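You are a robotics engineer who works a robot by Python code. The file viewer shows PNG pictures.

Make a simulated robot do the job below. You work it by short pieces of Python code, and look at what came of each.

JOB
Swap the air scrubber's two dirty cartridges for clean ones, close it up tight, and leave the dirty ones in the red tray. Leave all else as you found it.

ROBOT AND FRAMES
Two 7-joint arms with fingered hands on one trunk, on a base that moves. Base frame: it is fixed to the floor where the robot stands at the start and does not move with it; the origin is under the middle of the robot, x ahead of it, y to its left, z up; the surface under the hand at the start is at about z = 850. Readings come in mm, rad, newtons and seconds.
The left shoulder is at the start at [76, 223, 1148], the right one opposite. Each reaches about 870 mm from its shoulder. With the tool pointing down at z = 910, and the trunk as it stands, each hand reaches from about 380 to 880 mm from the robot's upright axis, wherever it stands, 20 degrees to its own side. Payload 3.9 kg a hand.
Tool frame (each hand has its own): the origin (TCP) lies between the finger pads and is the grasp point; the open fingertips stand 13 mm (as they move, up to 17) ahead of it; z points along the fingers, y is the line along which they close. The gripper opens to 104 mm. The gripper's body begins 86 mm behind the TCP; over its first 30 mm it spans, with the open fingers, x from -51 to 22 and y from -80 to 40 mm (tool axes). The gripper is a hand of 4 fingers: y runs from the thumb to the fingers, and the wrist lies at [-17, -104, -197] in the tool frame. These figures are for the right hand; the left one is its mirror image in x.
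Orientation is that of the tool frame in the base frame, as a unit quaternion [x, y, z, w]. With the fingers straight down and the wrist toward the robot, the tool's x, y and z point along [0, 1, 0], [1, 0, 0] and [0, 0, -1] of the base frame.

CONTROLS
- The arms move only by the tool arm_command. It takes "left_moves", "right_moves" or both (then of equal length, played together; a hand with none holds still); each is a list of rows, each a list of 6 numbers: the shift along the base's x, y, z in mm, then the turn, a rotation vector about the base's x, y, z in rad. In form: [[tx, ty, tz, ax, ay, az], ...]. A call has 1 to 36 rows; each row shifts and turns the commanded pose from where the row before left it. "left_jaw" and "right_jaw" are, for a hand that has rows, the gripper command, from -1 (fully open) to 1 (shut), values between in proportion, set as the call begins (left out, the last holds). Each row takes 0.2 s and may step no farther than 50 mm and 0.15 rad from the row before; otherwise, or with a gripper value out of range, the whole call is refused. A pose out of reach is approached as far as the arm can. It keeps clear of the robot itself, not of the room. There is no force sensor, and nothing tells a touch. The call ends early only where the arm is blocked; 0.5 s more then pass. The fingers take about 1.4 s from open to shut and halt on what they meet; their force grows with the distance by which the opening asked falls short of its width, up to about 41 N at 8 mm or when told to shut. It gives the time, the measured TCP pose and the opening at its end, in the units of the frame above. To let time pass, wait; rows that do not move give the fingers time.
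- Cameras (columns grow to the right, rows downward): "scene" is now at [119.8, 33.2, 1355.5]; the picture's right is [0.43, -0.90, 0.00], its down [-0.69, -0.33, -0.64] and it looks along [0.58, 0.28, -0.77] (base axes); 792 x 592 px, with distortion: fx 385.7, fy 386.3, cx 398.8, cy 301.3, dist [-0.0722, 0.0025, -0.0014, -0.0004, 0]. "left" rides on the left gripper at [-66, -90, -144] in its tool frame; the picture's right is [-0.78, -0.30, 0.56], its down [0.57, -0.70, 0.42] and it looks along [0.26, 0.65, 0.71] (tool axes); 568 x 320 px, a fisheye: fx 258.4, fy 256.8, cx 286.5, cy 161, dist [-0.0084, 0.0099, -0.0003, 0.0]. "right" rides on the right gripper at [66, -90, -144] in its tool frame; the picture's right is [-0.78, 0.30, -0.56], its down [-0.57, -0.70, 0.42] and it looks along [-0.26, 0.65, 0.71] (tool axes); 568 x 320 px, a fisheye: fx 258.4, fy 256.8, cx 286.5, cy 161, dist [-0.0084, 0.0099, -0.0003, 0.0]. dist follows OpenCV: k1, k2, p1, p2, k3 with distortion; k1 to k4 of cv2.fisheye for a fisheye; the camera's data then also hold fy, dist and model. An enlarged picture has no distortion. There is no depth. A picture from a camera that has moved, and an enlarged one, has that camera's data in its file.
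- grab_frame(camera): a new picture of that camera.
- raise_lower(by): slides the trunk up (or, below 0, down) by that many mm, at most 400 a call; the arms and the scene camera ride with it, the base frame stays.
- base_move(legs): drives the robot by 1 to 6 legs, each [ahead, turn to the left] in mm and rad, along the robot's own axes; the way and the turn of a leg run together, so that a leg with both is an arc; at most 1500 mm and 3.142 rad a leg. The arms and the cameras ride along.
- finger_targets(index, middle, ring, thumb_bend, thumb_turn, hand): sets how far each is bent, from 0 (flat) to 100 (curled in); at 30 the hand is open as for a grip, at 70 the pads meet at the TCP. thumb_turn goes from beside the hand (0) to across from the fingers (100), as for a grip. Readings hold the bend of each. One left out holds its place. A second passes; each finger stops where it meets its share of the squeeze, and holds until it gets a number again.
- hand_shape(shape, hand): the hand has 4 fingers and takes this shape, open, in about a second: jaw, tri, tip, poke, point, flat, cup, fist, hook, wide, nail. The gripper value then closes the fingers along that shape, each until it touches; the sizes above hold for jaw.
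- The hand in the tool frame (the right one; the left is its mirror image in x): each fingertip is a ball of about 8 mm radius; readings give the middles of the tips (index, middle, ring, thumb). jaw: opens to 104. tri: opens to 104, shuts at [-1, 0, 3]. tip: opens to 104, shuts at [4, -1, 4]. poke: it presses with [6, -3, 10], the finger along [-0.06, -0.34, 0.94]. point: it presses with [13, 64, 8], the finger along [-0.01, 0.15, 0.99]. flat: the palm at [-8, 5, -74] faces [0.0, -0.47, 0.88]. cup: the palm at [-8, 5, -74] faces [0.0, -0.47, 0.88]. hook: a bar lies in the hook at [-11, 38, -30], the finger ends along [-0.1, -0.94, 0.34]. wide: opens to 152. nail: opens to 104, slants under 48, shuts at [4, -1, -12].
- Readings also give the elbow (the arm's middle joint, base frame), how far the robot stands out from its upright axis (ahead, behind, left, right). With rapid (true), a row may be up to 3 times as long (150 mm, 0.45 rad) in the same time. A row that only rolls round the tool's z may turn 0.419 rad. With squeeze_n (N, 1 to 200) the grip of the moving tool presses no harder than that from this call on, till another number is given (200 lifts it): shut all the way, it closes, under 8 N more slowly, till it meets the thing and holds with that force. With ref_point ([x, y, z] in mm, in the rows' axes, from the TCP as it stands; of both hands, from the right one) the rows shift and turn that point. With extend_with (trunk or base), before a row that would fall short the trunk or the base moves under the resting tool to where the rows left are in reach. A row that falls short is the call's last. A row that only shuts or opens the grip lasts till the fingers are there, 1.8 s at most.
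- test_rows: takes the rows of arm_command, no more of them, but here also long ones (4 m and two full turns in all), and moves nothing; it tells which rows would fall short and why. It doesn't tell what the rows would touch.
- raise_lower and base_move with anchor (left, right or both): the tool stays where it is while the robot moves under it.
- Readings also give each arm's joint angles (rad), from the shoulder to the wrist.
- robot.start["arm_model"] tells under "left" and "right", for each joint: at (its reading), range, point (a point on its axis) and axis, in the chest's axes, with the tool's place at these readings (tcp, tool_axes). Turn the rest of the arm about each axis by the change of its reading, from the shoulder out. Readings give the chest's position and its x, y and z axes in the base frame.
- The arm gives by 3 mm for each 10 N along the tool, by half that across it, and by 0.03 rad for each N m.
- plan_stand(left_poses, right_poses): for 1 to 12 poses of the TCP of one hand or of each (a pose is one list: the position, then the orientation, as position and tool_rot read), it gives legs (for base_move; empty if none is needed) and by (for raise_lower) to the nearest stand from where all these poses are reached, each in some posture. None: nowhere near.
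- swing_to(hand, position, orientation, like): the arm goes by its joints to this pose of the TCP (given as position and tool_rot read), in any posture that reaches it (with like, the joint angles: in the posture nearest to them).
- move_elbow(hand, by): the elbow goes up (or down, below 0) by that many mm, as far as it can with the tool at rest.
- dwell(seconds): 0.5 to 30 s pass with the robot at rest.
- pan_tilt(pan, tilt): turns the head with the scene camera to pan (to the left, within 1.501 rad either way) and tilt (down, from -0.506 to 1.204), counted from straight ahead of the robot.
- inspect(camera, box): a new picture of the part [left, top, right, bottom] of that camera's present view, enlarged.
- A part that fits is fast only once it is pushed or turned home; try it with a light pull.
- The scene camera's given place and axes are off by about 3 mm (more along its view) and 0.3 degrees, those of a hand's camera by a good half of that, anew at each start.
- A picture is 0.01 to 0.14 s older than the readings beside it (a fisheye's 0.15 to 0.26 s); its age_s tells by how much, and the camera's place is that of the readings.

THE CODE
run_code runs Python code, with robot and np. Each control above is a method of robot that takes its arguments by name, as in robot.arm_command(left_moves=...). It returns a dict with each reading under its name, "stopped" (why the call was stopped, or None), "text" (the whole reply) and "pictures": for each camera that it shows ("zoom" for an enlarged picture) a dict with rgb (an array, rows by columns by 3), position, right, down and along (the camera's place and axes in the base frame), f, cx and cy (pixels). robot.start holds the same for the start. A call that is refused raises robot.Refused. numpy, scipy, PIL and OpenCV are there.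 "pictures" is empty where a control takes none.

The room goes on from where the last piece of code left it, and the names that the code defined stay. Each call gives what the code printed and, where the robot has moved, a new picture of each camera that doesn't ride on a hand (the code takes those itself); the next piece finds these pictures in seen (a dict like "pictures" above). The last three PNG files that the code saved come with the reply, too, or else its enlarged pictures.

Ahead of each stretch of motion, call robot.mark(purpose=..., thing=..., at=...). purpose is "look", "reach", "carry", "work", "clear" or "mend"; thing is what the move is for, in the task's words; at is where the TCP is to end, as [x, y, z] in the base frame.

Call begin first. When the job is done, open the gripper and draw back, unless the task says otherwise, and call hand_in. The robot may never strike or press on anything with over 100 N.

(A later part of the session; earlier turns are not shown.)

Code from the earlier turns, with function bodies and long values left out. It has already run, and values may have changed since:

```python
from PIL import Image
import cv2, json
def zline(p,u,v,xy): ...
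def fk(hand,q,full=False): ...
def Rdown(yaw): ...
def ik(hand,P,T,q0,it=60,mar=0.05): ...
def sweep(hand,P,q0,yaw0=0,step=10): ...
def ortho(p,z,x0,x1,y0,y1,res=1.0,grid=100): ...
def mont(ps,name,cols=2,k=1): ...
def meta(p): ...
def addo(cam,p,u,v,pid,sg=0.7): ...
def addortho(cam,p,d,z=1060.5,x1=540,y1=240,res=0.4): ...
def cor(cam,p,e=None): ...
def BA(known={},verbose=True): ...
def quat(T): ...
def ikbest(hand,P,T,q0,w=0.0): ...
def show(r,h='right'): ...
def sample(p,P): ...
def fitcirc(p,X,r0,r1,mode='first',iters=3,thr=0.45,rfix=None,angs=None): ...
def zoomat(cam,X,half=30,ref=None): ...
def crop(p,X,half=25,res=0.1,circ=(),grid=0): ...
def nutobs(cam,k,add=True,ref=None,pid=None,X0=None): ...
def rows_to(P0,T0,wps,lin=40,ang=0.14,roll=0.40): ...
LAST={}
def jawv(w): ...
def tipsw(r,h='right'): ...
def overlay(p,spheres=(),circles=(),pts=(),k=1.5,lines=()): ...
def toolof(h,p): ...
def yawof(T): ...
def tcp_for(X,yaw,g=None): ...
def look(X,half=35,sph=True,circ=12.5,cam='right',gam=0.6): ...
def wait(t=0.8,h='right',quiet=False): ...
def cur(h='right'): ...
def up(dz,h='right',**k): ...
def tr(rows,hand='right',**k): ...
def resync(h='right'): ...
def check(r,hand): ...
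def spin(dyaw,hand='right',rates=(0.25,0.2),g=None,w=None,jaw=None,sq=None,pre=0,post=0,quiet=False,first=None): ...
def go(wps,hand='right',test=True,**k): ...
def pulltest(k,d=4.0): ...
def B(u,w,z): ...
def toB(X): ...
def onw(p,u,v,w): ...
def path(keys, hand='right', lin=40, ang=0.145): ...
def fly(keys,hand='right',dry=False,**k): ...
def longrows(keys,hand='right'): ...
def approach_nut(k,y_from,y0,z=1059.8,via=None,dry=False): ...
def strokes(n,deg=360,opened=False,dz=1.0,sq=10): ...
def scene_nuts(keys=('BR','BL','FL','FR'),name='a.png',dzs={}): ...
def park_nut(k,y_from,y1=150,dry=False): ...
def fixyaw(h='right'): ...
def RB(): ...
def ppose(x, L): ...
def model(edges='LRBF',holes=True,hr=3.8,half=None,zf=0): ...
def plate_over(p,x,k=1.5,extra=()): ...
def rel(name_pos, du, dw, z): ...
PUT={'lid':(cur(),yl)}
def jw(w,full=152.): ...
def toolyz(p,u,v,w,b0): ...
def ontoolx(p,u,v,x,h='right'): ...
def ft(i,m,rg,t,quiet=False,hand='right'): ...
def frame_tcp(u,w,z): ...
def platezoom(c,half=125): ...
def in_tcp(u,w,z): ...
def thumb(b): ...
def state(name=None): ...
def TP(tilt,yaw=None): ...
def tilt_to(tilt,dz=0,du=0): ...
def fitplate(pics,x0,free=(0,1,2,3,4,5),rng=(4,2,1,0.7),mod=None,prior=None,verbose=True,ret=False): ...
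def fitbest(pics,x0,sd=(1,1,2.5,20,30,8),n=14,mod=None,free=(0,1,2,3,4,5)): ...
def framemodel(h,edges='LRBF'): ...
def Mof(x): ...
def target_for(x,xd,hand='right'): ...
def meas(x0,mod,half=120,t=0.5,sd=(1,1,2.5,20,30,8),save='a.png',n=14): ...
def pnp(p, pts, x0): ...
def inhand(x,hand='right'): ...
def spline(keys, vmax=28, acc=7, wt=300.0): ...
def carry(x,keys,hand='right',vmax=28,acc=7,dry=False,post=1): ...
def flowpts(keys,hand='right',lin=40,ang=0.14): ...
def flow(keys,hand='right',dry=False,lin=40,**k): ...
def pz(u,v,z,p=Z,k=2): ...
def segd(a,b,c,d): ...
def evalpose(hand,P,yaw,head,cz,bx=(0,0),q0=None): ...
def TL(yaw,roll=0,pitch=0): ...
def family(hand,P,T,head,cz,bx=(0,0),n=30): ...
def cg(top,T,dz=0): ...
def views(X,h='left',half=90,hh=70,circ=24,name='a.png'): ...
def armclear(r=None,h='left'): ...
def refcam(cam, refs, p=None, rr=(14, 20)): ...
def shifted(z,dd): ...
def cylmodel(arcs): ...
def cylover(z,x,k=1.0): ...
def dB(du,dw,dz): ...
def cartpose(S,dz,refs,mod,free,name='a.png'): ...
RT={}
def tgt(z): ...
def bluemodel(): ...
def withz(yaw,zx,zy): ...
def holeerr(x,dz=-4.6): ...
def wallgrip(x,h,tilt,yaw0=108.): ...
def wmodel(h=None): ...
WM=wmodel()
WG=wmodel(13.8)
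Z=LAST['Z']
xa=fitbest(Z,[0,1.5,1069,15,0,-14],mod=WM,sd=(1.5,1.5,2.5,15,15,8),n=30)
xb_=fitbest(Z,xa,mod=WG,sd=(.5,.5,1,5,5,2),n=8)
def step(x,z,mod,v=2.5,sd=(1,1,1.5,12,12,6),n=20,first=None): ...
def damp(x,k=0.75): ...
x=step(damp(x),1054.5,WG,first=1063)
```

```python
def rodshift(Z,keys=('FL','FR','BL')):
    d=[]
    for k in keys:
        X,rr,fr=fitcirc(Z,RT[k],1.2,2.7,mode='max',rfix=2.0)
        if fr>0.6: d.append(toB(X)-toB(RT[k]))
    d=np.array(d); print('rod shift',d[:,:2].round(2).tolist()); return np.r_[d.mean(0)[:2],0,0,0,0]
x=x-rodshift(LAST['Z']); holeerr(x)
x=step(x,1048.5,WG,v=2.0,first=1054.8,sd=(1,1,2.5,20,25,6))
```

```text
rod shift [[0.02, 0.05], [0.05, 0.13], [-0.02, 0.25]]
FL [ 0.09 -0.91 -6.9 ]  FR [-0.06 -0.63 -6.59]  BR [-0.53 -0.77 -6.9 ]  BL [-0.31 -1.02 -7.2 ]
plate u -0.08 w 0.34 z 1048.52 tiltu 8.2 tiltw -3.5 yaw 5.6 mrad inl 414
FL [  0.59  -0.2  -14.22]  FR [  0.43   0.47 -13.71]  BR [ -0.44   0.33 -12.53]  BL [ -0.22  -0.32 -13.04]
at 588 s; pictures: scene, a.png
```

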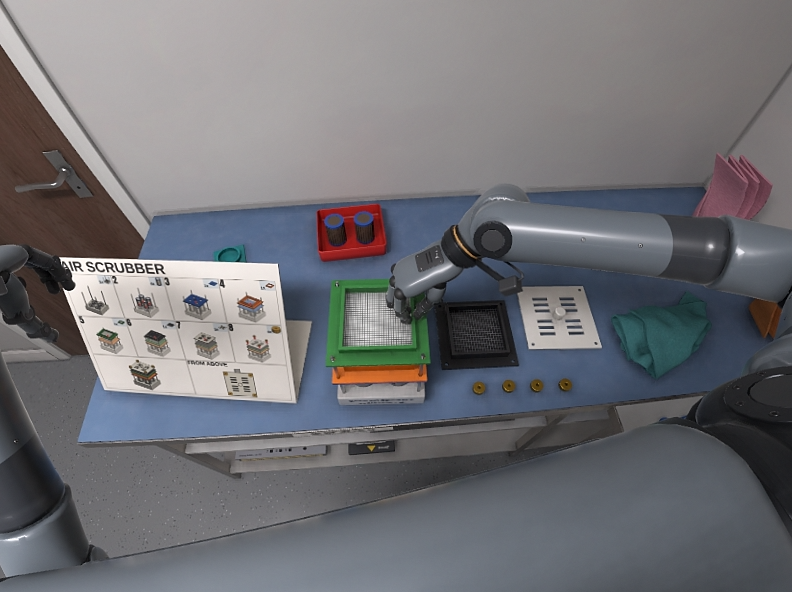

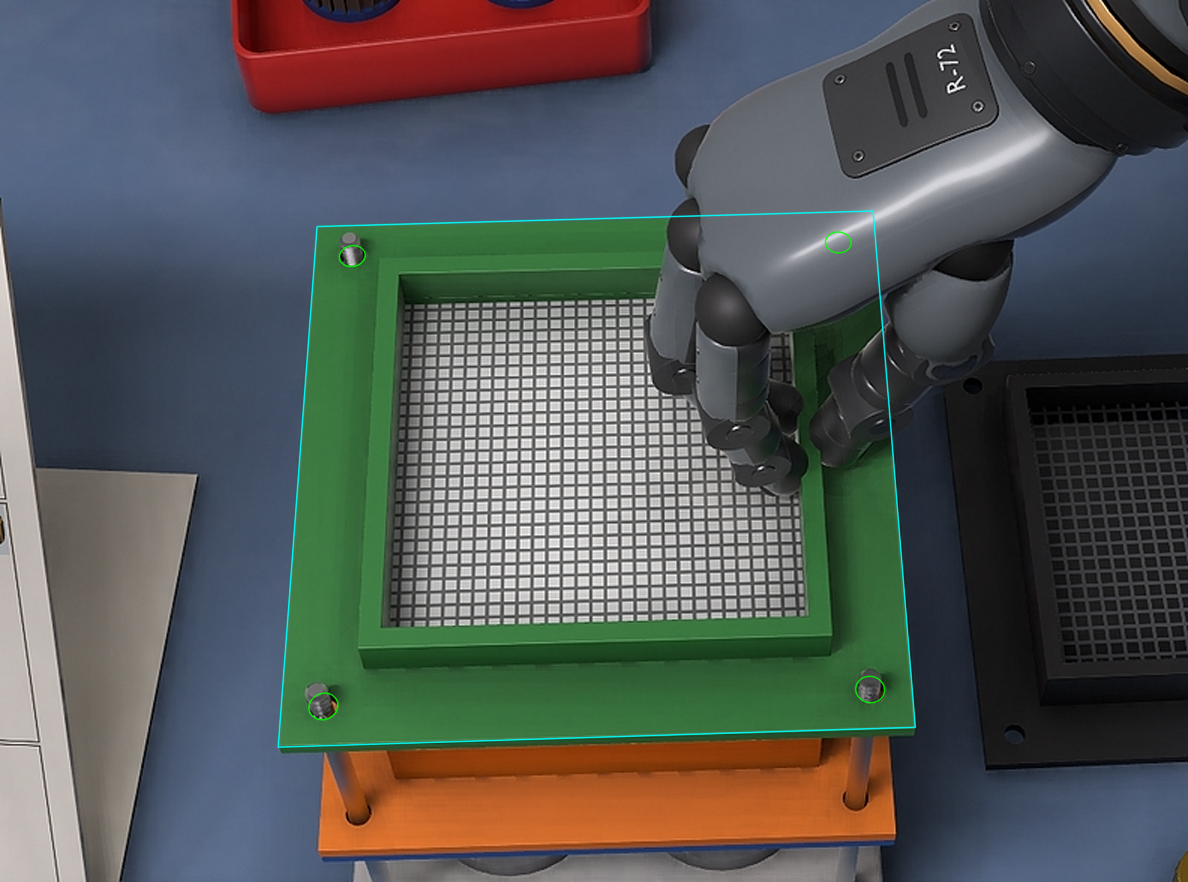

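```python
r=carry(x,[tgt(1042),tgt(1000.0)],vmax=6,acc=3)
x=meas(tgt(1000),WG,sd=(1,1,2,15,15,6),n=16); state()
robot.mark(purpose='clear',thing='green frame',at=[float(v) for v in cur()+[0,0,30]])
r=go([],w=22,quiet=True)
x=meas(tgt(999.6),WG,sd=(1,1,2,15,15,6),n=12,save=None); Zg=LAST['Z']
Zk=platezoom(B(208,71,868),115); xk=fitbest(Zk,[207.7,71.1,854.5,0,0,17],mod=wmodel(23),free=(0,1,2,5),sd=(1.5,1.5,1,0,0,10),n=24)
Zk2=dict(Zk); Zk2['rgb']=255*(np.asarray(Zk['rgb'])/255.)**0.55
mont([plate_over(Zg,x,k=1),plate_over(Zk2,xk,k=1)],'a.png',2); print(PUT['black'],toB(PUT['black'][0]))
```

```text
plate u -0.07 w 0.70 z 1000.22 tiltu 1.3 tiltw 4.3 yaw 0.8 mrad inl 397
[70.0, 70.0, 100.0, 70.0, 100.0] [[  50.43   -7.48 1012.79]
 [  51.2    11.14 1010.65]
 [  63.66   34.37 1077.88]
 [  67.04    1.58 1011.99]] tcp [  59.09    1.33 1014.8 ] cmd [  59.06   -0.07 1012.98]
cam tcp [  58.95    0.5  1012.43] cam in cmd frame [  67.33  -91.16 -143.2 ]
plate u 0.31 w 0.79 z 1003.47 tiltu 2.1 tiltw 50.9 yaw -0.7 mrad inl 408
plate u 208.17 w 71.64 z 854.85 tiltu 0.0 tiltw 0.0 yaw 16.6 mrad inl 364
(array([ 553.3 , -116.26,  873.58]), array([[-0.94, -0.31, -0.11],
       [-0.33,  0.89,  0.33],
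       [ 0.  ,  0.35, -0.94]]), array([207.73,  71.14, 855.56,  -3.29,  -1.25,  17.1 ])) [268.14  71.7  873.58]
at 593 s; pictures: scene, a.png
```

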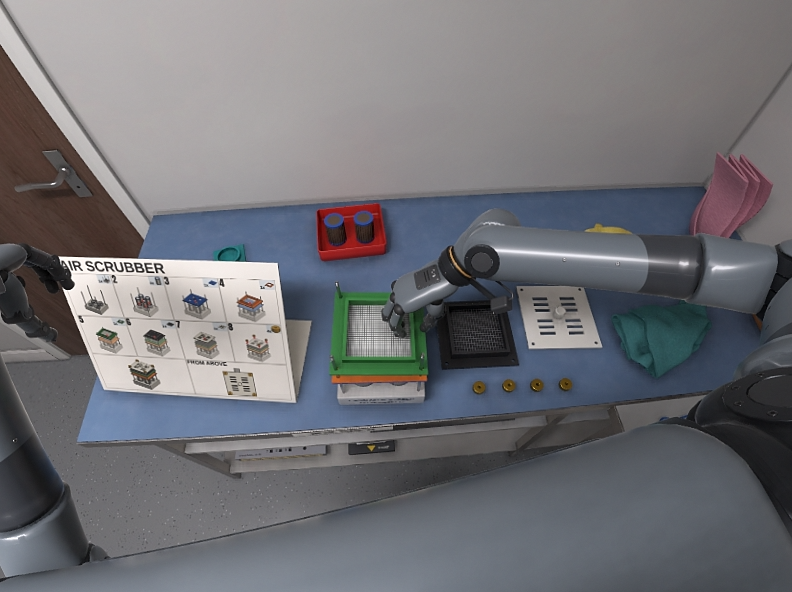

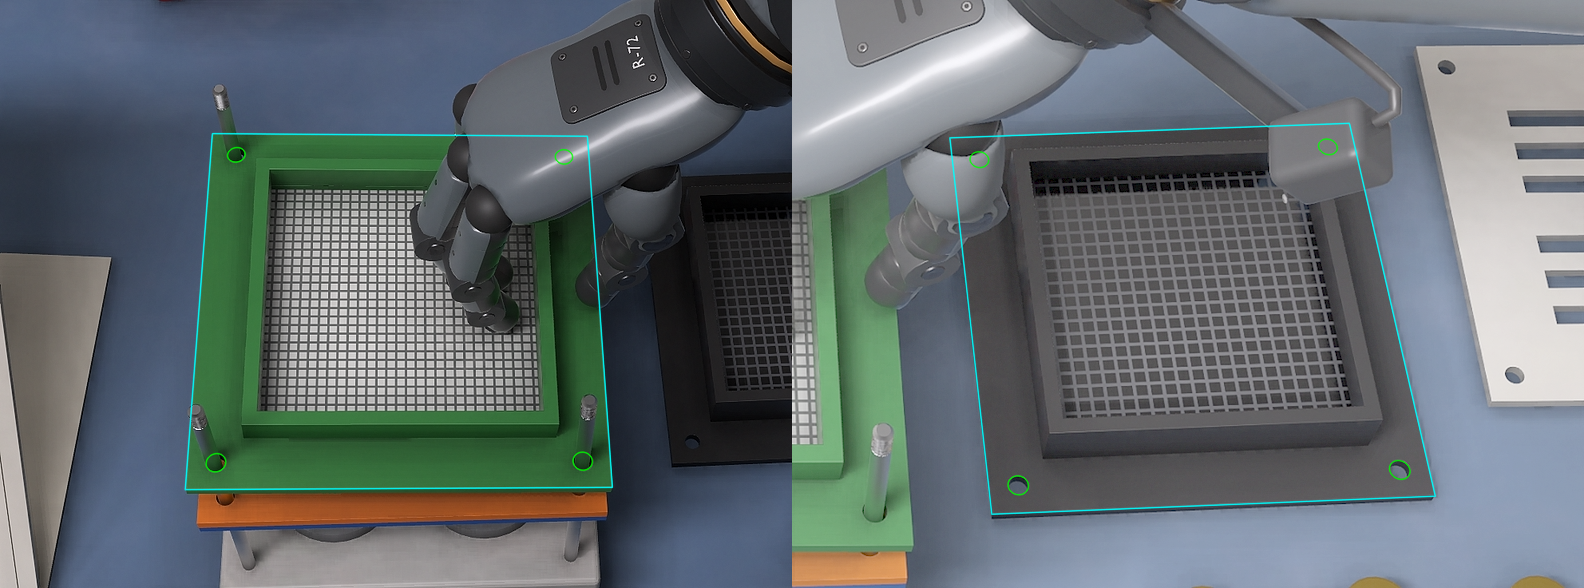

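```python
Pk=ppose([xk[0],xk[1],854.6,0,0,xk[5]],[[59.8,-0.6,19.6]])[0]; Tk=TP(17,108.2+np.degrees(xk[5]/1000))
keys=[(cur()+[0,0,6],None,3),(cur()+[0,0,32],None,14),(B(135,6,1046),TP(6,108.5)),(Pk+dB(-22,-14,100),TP(15,109)),(Pk+[0,0,26],Tk,30),(Pk,Tk,7)]
print(flow(keys,dry=True))
r=flow(keys[:2],quiet=True)
robot.mark(purpose='reach',thing='black frame',at=[float(v) for v in Pk])
r=flow(keys[2:],post=1)
wait(0.5,quiet=True); state()
xg=meas(tgt(999.6),WG,t=0,sd=(1,1,2,15,15,6),n=12,save=None)
Z=platezoom(Pk,60); Z['rgb']=255*(np.asarray(Z['rgb'])/255.)**0.55
mont([overlay(Z,[(t,8) for t in tipsw(LAST['r'])],k=1),cv2.resize(look(Pk,45,circ=0,gam=0.5),None,fx=0.66,fy=0.66)],'a.png',2)
```

```text
(17, 'every row is in reach')
t 597.2 stop None pos [554.5, -116.6, 874.0] yaw 109.17 zax [-89.8 283.6] w 21.9 tips [[7.5, 19.5, 3.7], [-10.6, 19.2, 4.3], [-29.7, -6.6, -54.5], [0.2, -18.2, 3.2]] q [0.394, 0.963, -0.763, 1.051, 2.258, -1.189, -1.951] elb [354.2, -324.1, 1253.6] chest [0.4, -0.4, 1407.6]
[61.0, 62.0, 95.0, 61.0, 100.0] [[250.05  63.13 876.31]
 [248.04  81.12 875.79]
 [287.67 104.64 924.4 ]
 [285.08  74.69 865.63]] tcp [268.75  72.9  874.1 ] cmd [267.97  72.03 874.2 ]
cam tcp [266.04  72.11 873.75] cam in cmd frame [  67.6   -89.53 -142.71]
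plate u -0.49 w 0.79 z 999.75 tiltu 1.0 tiltw -0.9 yaw 0.3 mrad inl 447
tool [ 553.25 -114.12  873.75] yaw 109.20 [-87.77 281.55] cmd [ 553.58 -116.02  874.2 ]
at 598 s; pictures: scene, a.png
```

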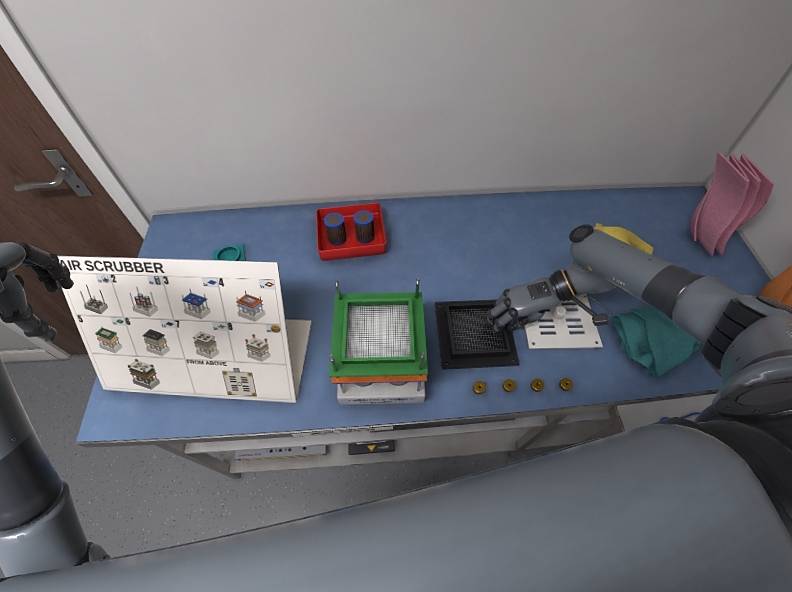

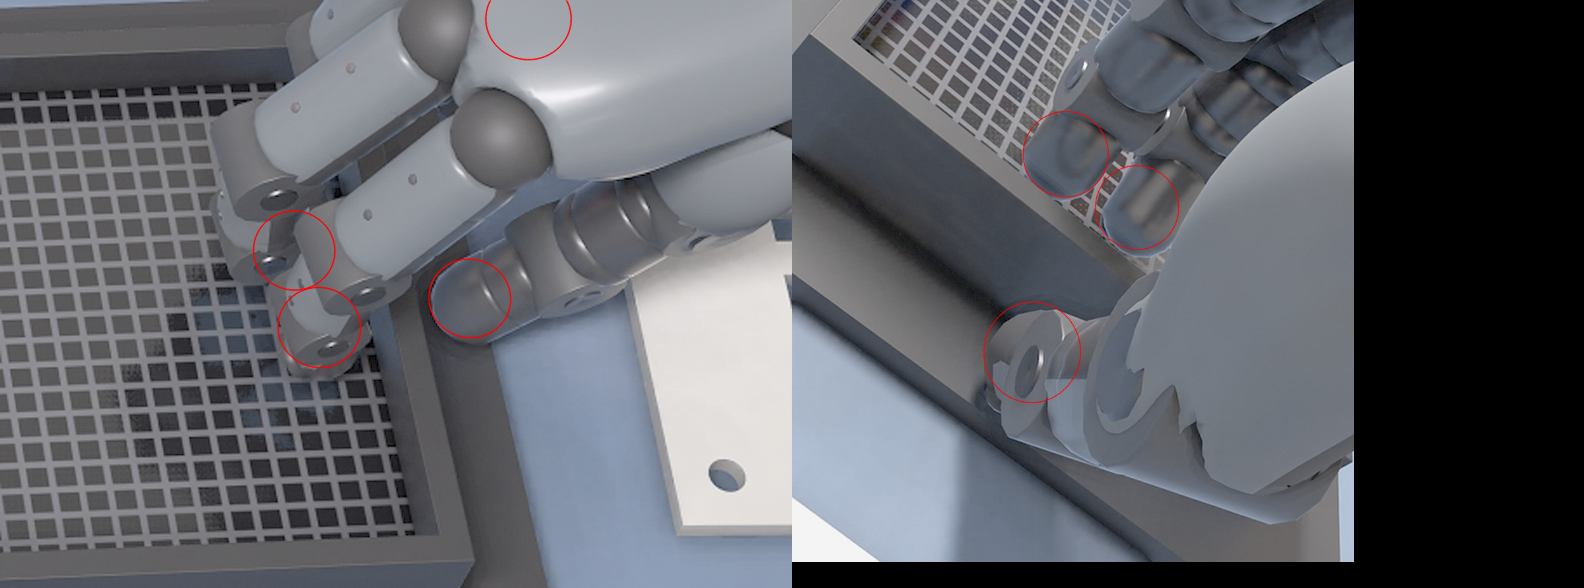

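```python
GAM=[1.0]
def meas(x0,mod,half=120,t=0.5,sd=(1,1,2.5,20,30,8),save='a.png',n=14):
    if t: wait(t,quiet=True)
    Zp=platezoom(B(x0[0],x0[1],x0[2]+12),half)
    if GAM[0]!=1: Zp['rgb']=(255*(np.asarray(Zp['rgb'])/255.)**GAM[0]).astype(np.uint8)
    x=fitbest(Zp,x0,mod=mod,sd=sd,n=n); LAST['Z']=Zp
    if save: Image.fromarray(plate_over(Zp,x)).save(save)
    return x
GAM[0]=0.55; WK=wmodel(23)
r=go([],jaw=1,sq=200,post=3,quiet=True); print(r['right_gripper_width'],r['right_fingertips'])
x1=meas(xk,WK,sd=(1.5,1.5,3,15,40,20),n=30,save='b.png')
robot.mark(purpose='carry',thing='black frame onto the rods',at=[float(v) for v in target_for(x1,tgt(1017.7))[0]])
r=go([(cur()+[0,0,4],None,4),(cur()+[0,0,22],None,6)],post=1,quiet=True)
x=meas(x1+[0,0,20,0,0,0],WK,half=130,sd=(2,2,4,20,50,30),n=50); state(); print(LAST['r']['right_fingertips'])
```

```text
0.2 [[6.1, 8.3, 5.0], [-11.3, 6.4, 3.1], [-30.0, -6.3, -61.9], [-0.5, -8.2, 2.2]]
plate u 208.07 w 71.10 z 855.38 tiltu -3.9 tiltw -1.4 yaw 23.9 mrad inl 404
plate u 209.06 w 69.33 z 873.13 tiltu 5.0 tiltw -61.3 yaw 64.3 mrad inl 433
[69.0, 70.0, 100.0, 70.0, 100.0] [[258.07  64.26 892.88]
 [256.94  81.14 893.28]
 [286.73 103.22 955.45]
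 [273.52  72.71 890.85]] tcp [266.47  71.35 895.4 ] cmd [267.97  72.03 896.2 ]
cam tcp [266.47  71.27 895.63] cam in cmd frame [  68.88  -90.33 -142.22]
[[6.1, 8.0, 5.1], [-10.8, 7.3, 4.6], [-29.8, -4.8, -64.2], [-0.5, -8.2, 2.2]]
at 602 s; pictures: scene, b.png, a.png
```

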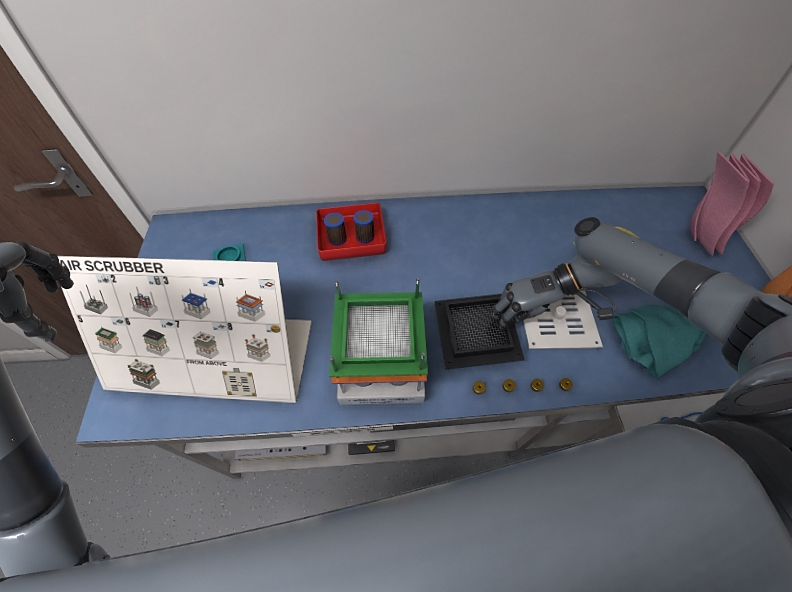

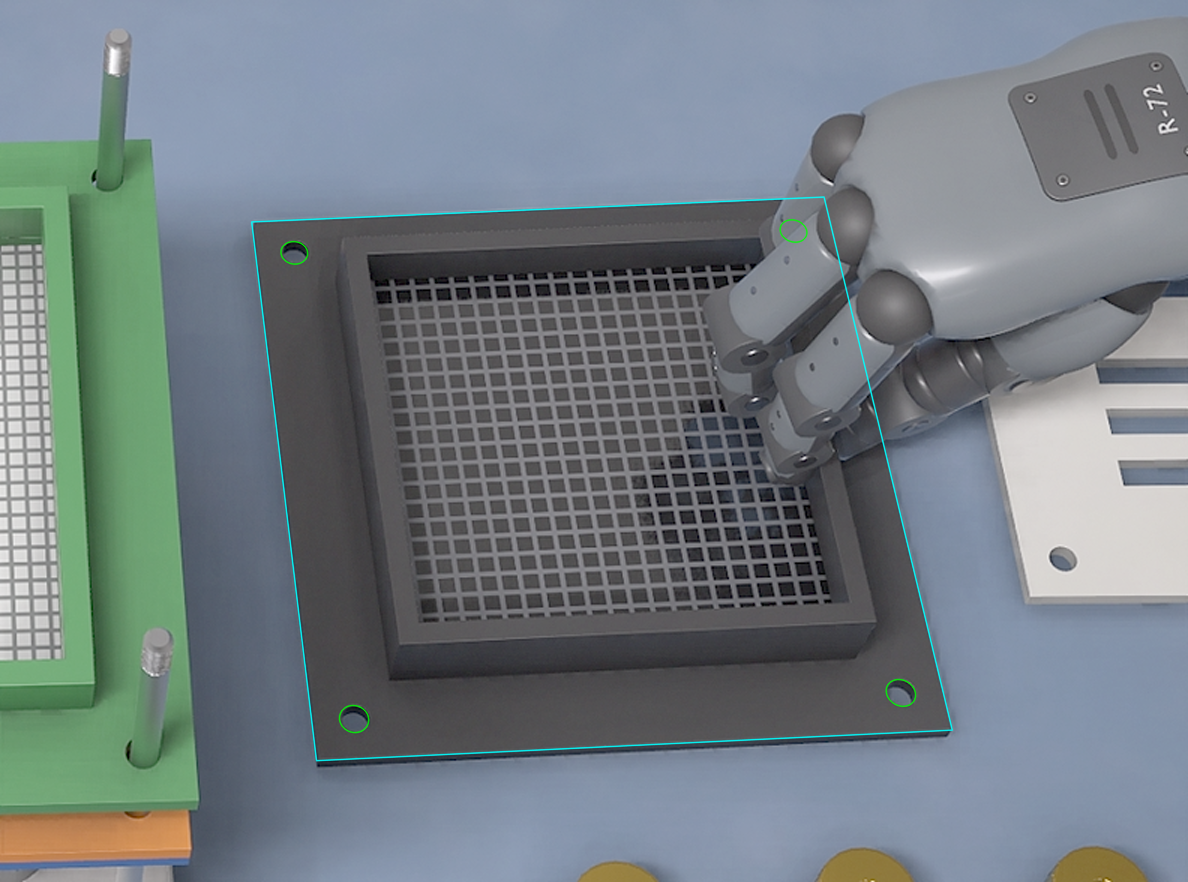

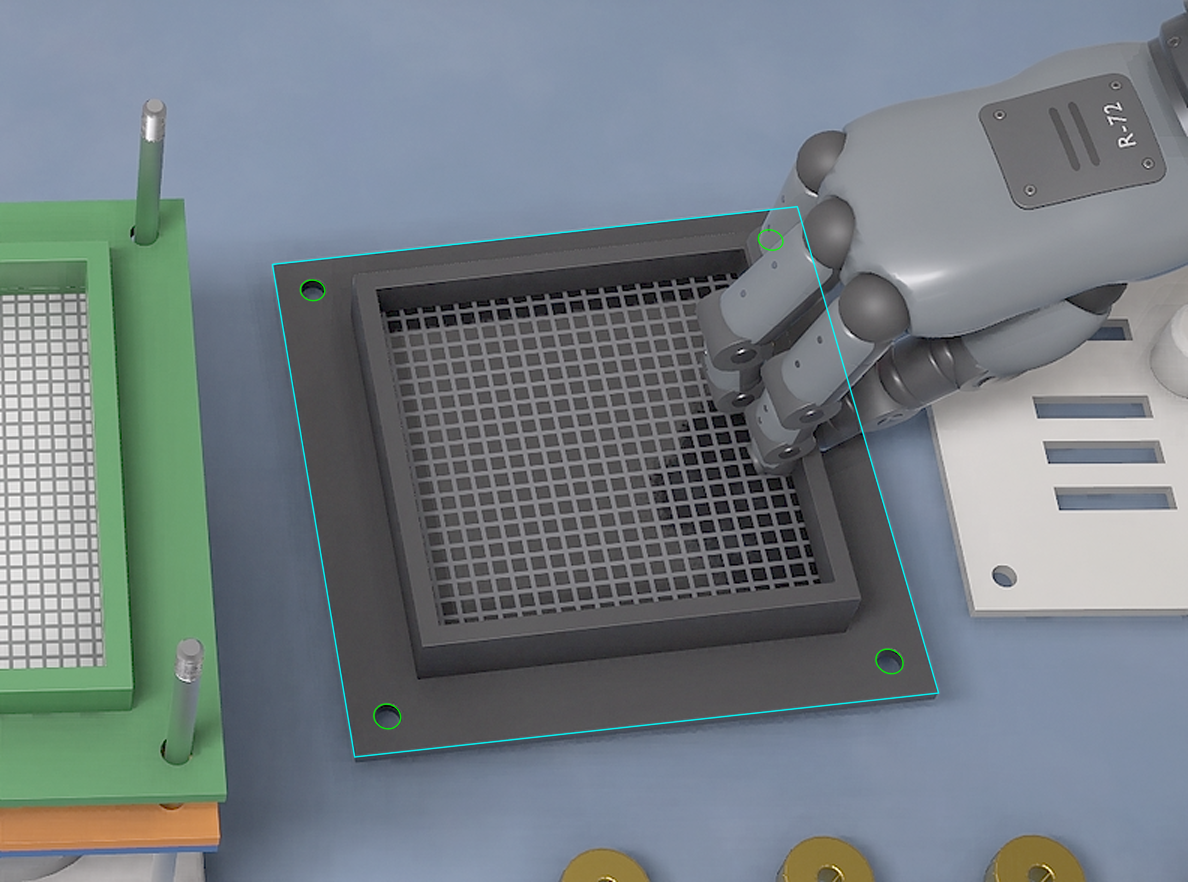

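```python
keys=[[209,68,960,0,0,20],[202,58,1062,0,0,5],[150,38,1088,0,0,0],[50,10,1088,0,0,0],[0,0.3,1083,0,0,0.7],tgt(1071)]
print(carry(x,keys,dry=True))
r=carry(x,keys)
x=meas(tgt(1071),WK,sd=(2,2,2.5,20,25,20),n=40); holeerr(x); print(LAST['r']['right_fingertips'])
```

```text
(19, 'every row is in reach')
plate u 0.92 w 2.28 z 1070.08 tiltu -2.7 tiltw -4.3 yaw -16.0 mrad inl 410
FL [0.05 3.24 8.06]  FR [-0.12  0.81  8.68]  BR [2.11 0.66 8.29]  BL [2.35 3.11 7.67]
[[6.1, 8.0, 5.1], [-11.1, 7.3, 3.9], [-30.0, -4.0, -65.0], [0.2, -8.7, 2.5]]
at 606 s; pictures: scene, a.png
```

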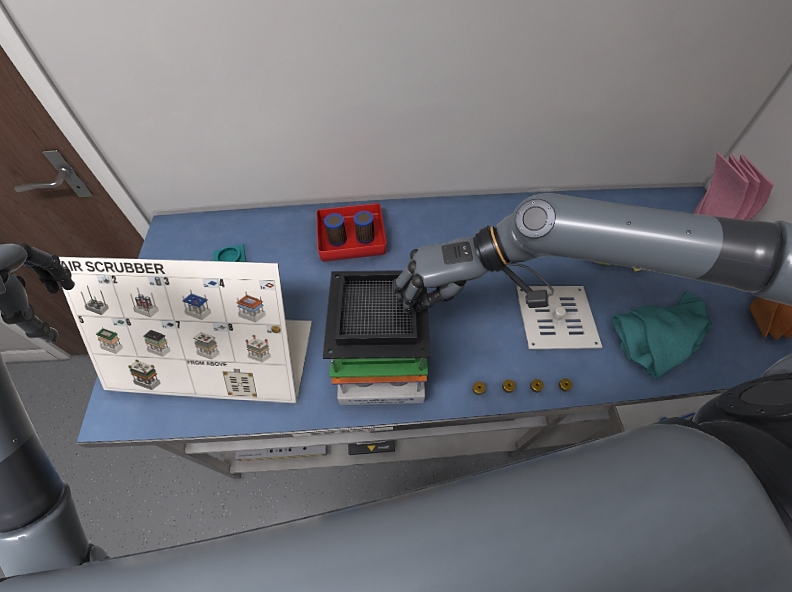

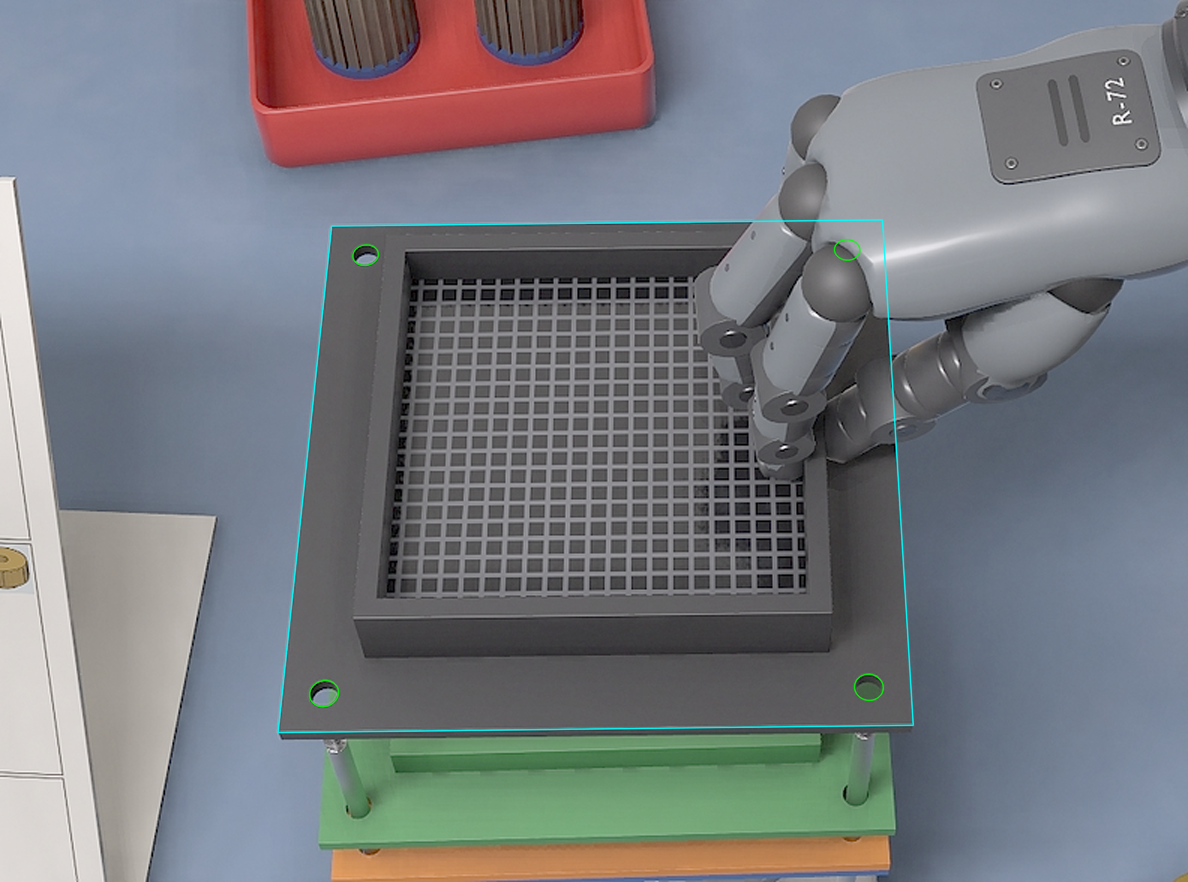

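```python
x=step(damp(x,0.9),1064,WK,n=24)
```

```text
plate u -0.25 w -0.02 z 1063.41 tiltu -2.2 tiltw -9.4 yaw 0.8 mrad inl 419
FL [ 0.1  -0.27  1.  ]  FR [-0.06 -0.28  2.35]  BR [-0.24 -0.42  2.03]  BL [-0.02 -0.39  0.68]
at 608 s; pictures: scene, a.png
```

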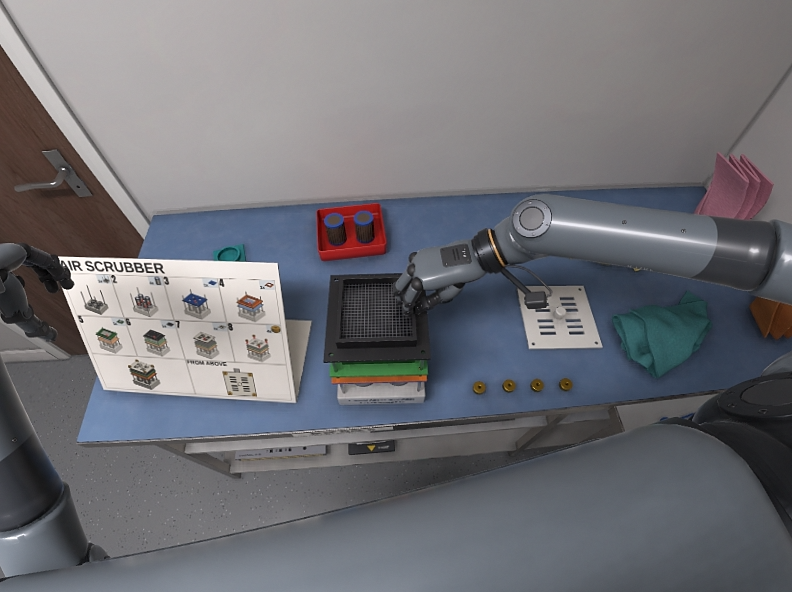

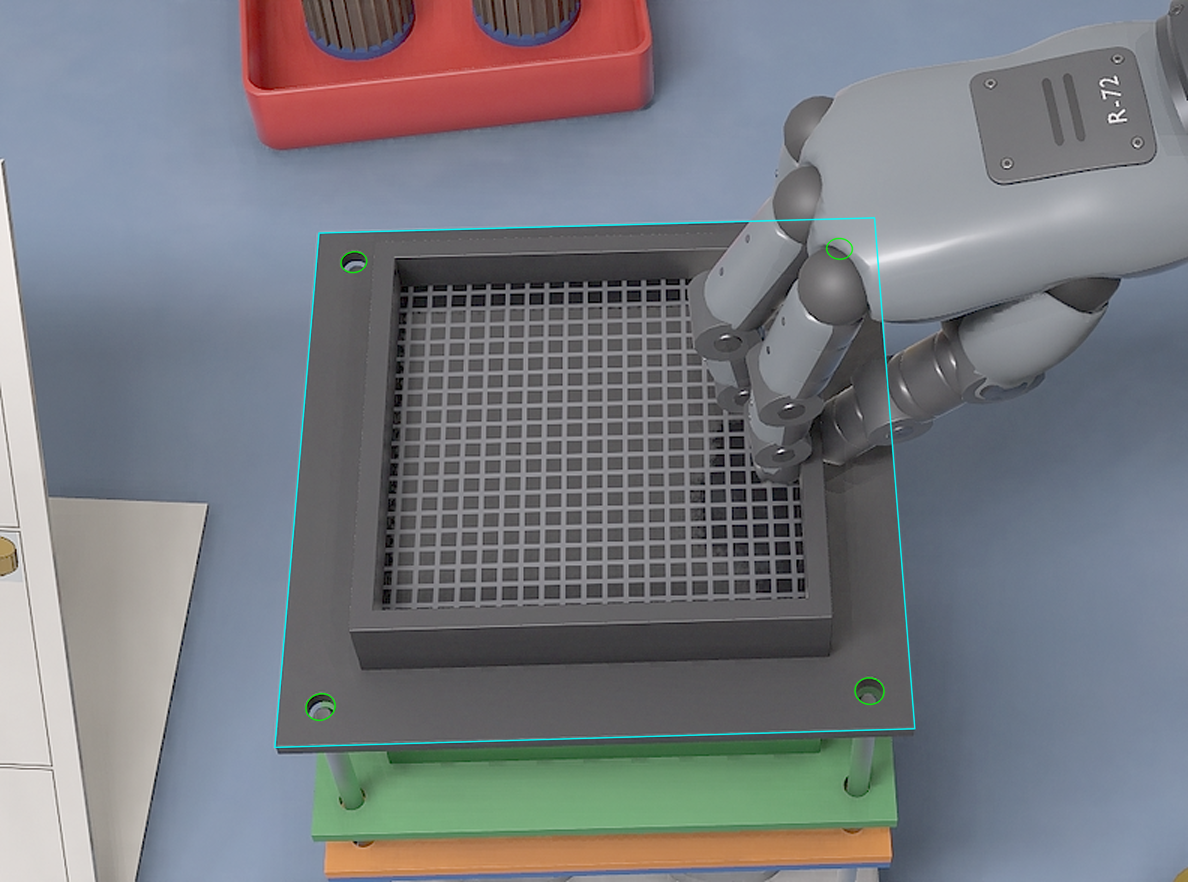

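```python
robot.mark(purpose='work',thing='black frame down the rods',at=[float(v) for v in target_for(x,tgt(1017.7))[0]])
x=step(x,1048.5,WK,v=2.5,sd=(1,1,3,20,25,6),n=24)
```

```text
plate u -0.33 w -0.07 z 1048.89 tiltu -6.6 tiltw 5.3 yaw 3.0 mrad inl 380
FL [  0.1   -0.49 -12.15]  FR [ -0.05  -0.19 -12.91]  BR [ -0.55  -0.33 -13.87]  BL [ -0.33  -0.61 -13.1 ]
at 610 s; pictures: scene, a.png
```

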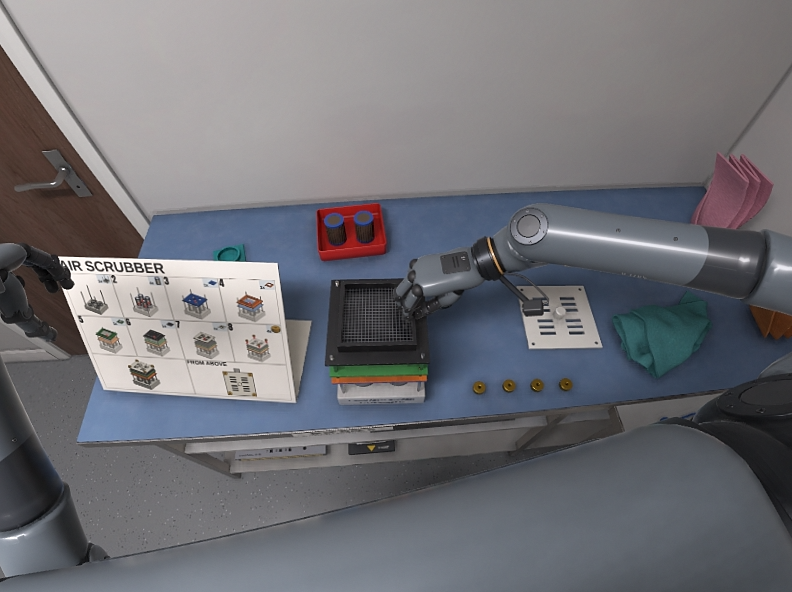

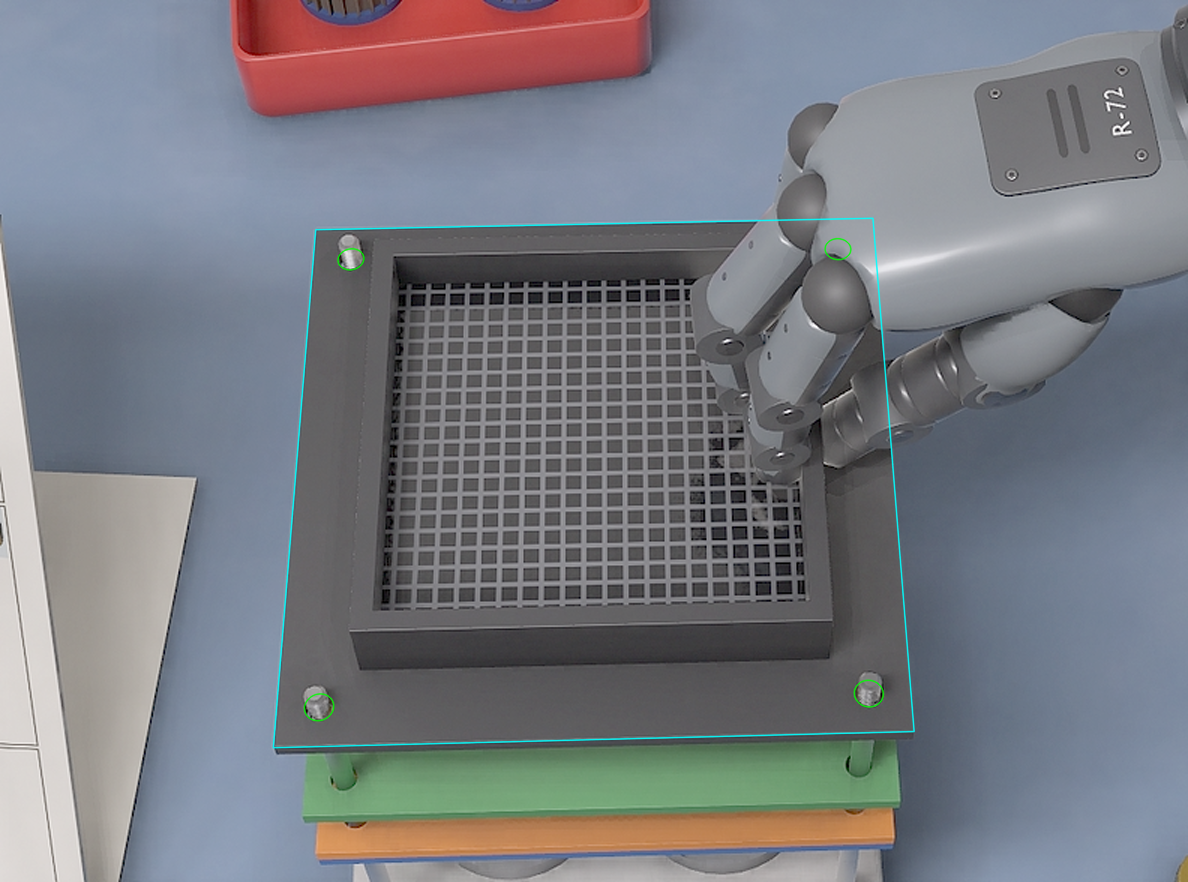

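```python
r=carry(x,[tgt(1042),tgt(1018.0)],vmax=6,acc=3)
x=meas(tgt(1018),WK,sd=(1,1,2,15,15,6),n=16); state()
GAM[0]=1.0
Zl=platezoom(B(407,110,865),115); xl=fitbest(Zl,[407,110.3,854.2,0,0,-18],mod=WM,free=(0,1,2,5),sd=(1.5,1.5,1,0,0,10),n=16)
X,rr,fr=fitcirc(Zl,B(xl[0],xl[1],xl[2]),9,15,angs=np.arange(90,220,4),rfix=12); print(toB(X),rr,fr)
Image.fromarray(plate_over(Zl,xl,extra=[(B(xl[0],xl[1],xl[2]),12),(B(xl[0],xl[1],xl[2]+22.5),10)])).save('b.png')
```

```text
plate u -0.55 w -0.10 z 1018.02 tiltu 0.9 tiltw 4.8 yaw 2.1 mrad inl 378
[69.0, 70.0, 100.0, 70.0, 100.0] [[  51.17   -8.97 1036.58]
 [  51.07    8.77 1036.68]
 [  85.23   28.62 1097.28]
 [  67.25   -1.3  1031.92]] tcp [  60.05   -1.74 1037.4 ] cmd [  59.83   -1.26 1038.04]
cam tcp [  57.7    -1.6  1037.18] cam in cmd frame [  67.93  -90.01 -141.92]
plate u 407.05 w 110.18 z 853.90 tiltu 0.0 tiltw 0.0 yaw -18.4 mrad inl 452
[407.53 111.13 853.9 ] 12.0 0.696969696969697
at 613 s; pictures: scene, a.png, b.png
```

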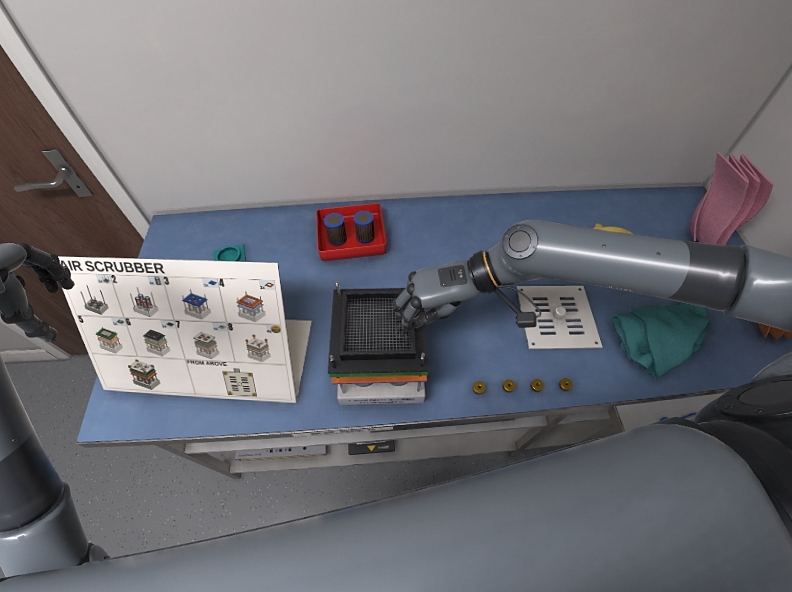

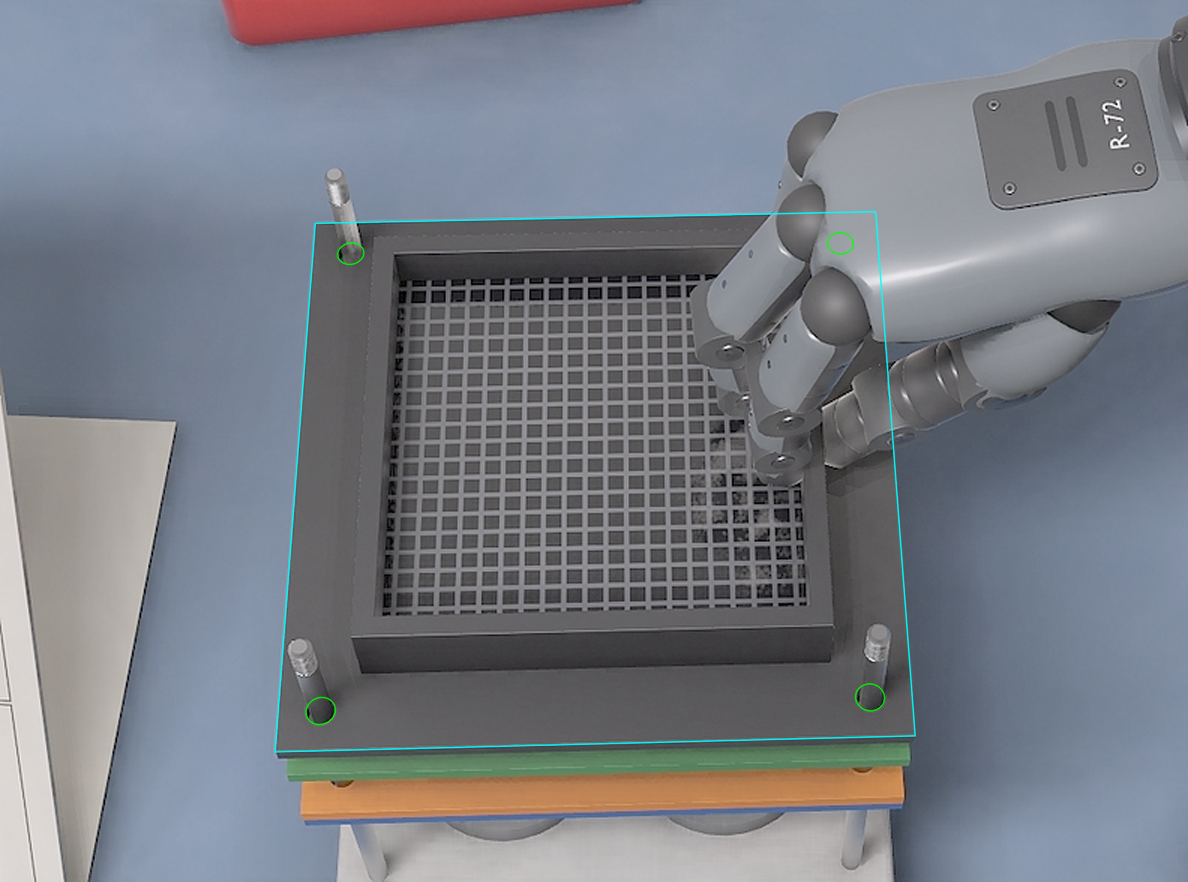

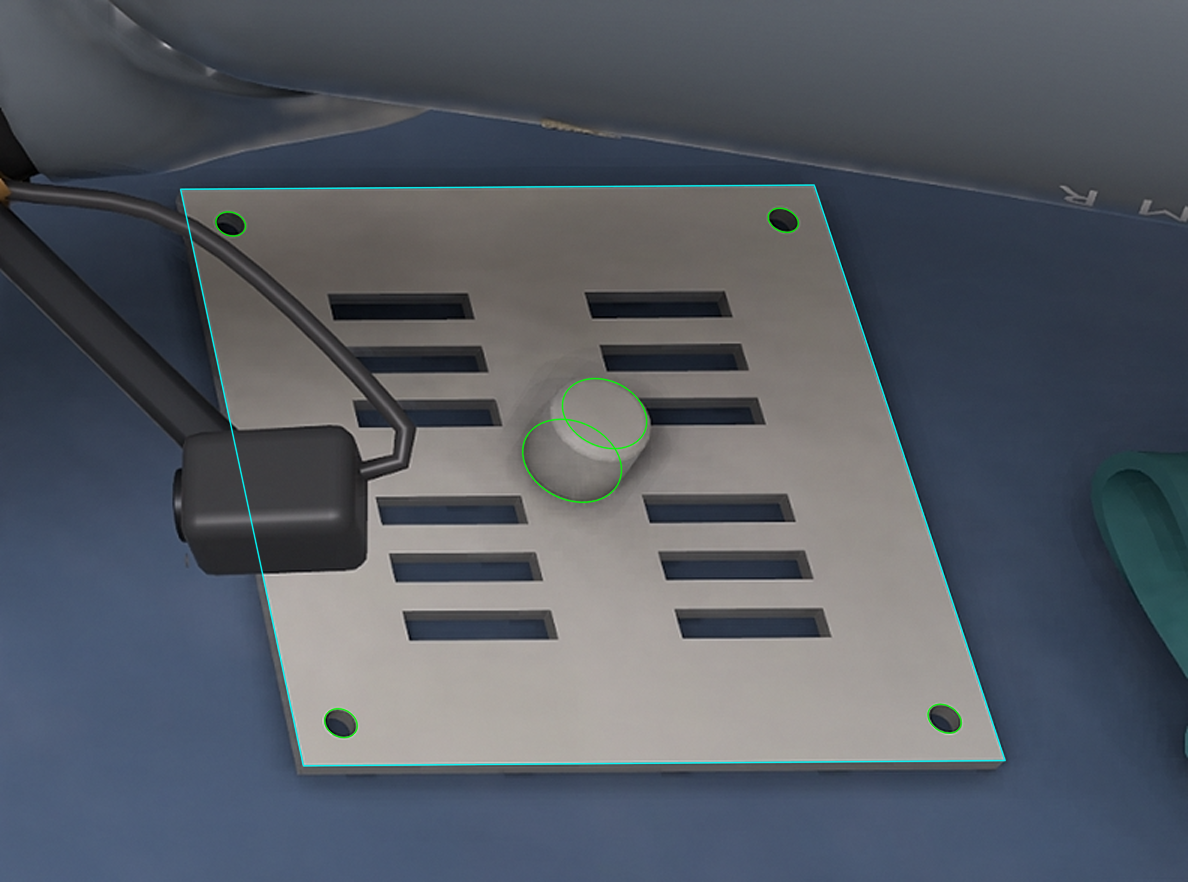

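```python
robot.mark(purpose='clear',thing='black frame',at=[float(v) for v in cur()+[0,0,36]])
r=go([(cur()+[0,0,1.0],None)],w=20,post=2,quiet=True)
YL=103.; KL=B(xl[0]+0.2,xl[1]+0.3,868.3)
k0=[(cur()+[0,0,7],None,3.5),(cur()+[0,0,38],None,16)]
keys=[(B(150,14,1078),TP(13,105)),(tcp_for(KL+dB(-50,-20,120),YL),TP(3,YL)),(tcp_for(KL+[0,0,50],YL),YL,35),(tcp_for(KL+[0,0,24],YL),YL,16),(tcp_for(KL,YL),YL,8)]
print(flow(k0+keys,dry=True))
r=flow(k0,quiet=True)
robot.mark(purpose='reach',thing='lid knob',at=[float(v) for v in tcp_for(KL,YL)])
r=flow(keys,w=38,post=1)
wait(0.5,quiet=True); state()
GAM[0]=0.55; xk=meas(tgt(1018),WK,t=0,sd=(1,1,2,15,15,6),n=12,save=None); GAM[0]=1.0
Z=platezoom(KL,60)
mont([overlay(Z,[(t,8) for t in tipsw(LAST['r'])],k=1),cv2.resize(look(KL+[0,0,8],50,circ=12,gam=1),None,fx=0.66,fy=0.66)],'a.png',2)
```

```text
(21, 'every row is in reach')
t 619.5 stop None pos [619.1, -243.5, 869.2] yaw 103.09 zax [ 4.8 10.6] w 36.2 tips [[9.1, 25.8, 4.8], [-11.0, 25.8, 4.0], [-30.7, -6.4, -53.9], [-0.3, -27.1, 3.1]] q [0.503, 0.972, -0.787, 0.75, 2.084, -1.211, -1.957] elb [376.0, -311.3, 1270.9] chest [1.8, -0.3, 1410.5]
[56.0, 56.0, 95.0, 57.0, 100.0] [[381.    99.11 864.53]
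 [380.73 119.2  865.46]
 [413.09 138.94 923.26]
 [433.78 109.22 865.91]] tcp [406.71 108.53 869.2 ] cmd [407.97 108.89 868.3 ]
cam tcp [405.84 110.33 868.1 ] cam in cmd frame [  66.33  -89.83 -143.1 ]
plate u -0.51 w 0.09 z 1017.64 tiltu 1.5 tiltw -3.8 yaw 1.4 mrad inl 444
tool [ 620.38 -242.56  868.1 ] yaw 103.14 [7.89 8.76] cmd [ 619.42 -244.95  868.3 ]
at 620 s; pictures: scene, a.png
```

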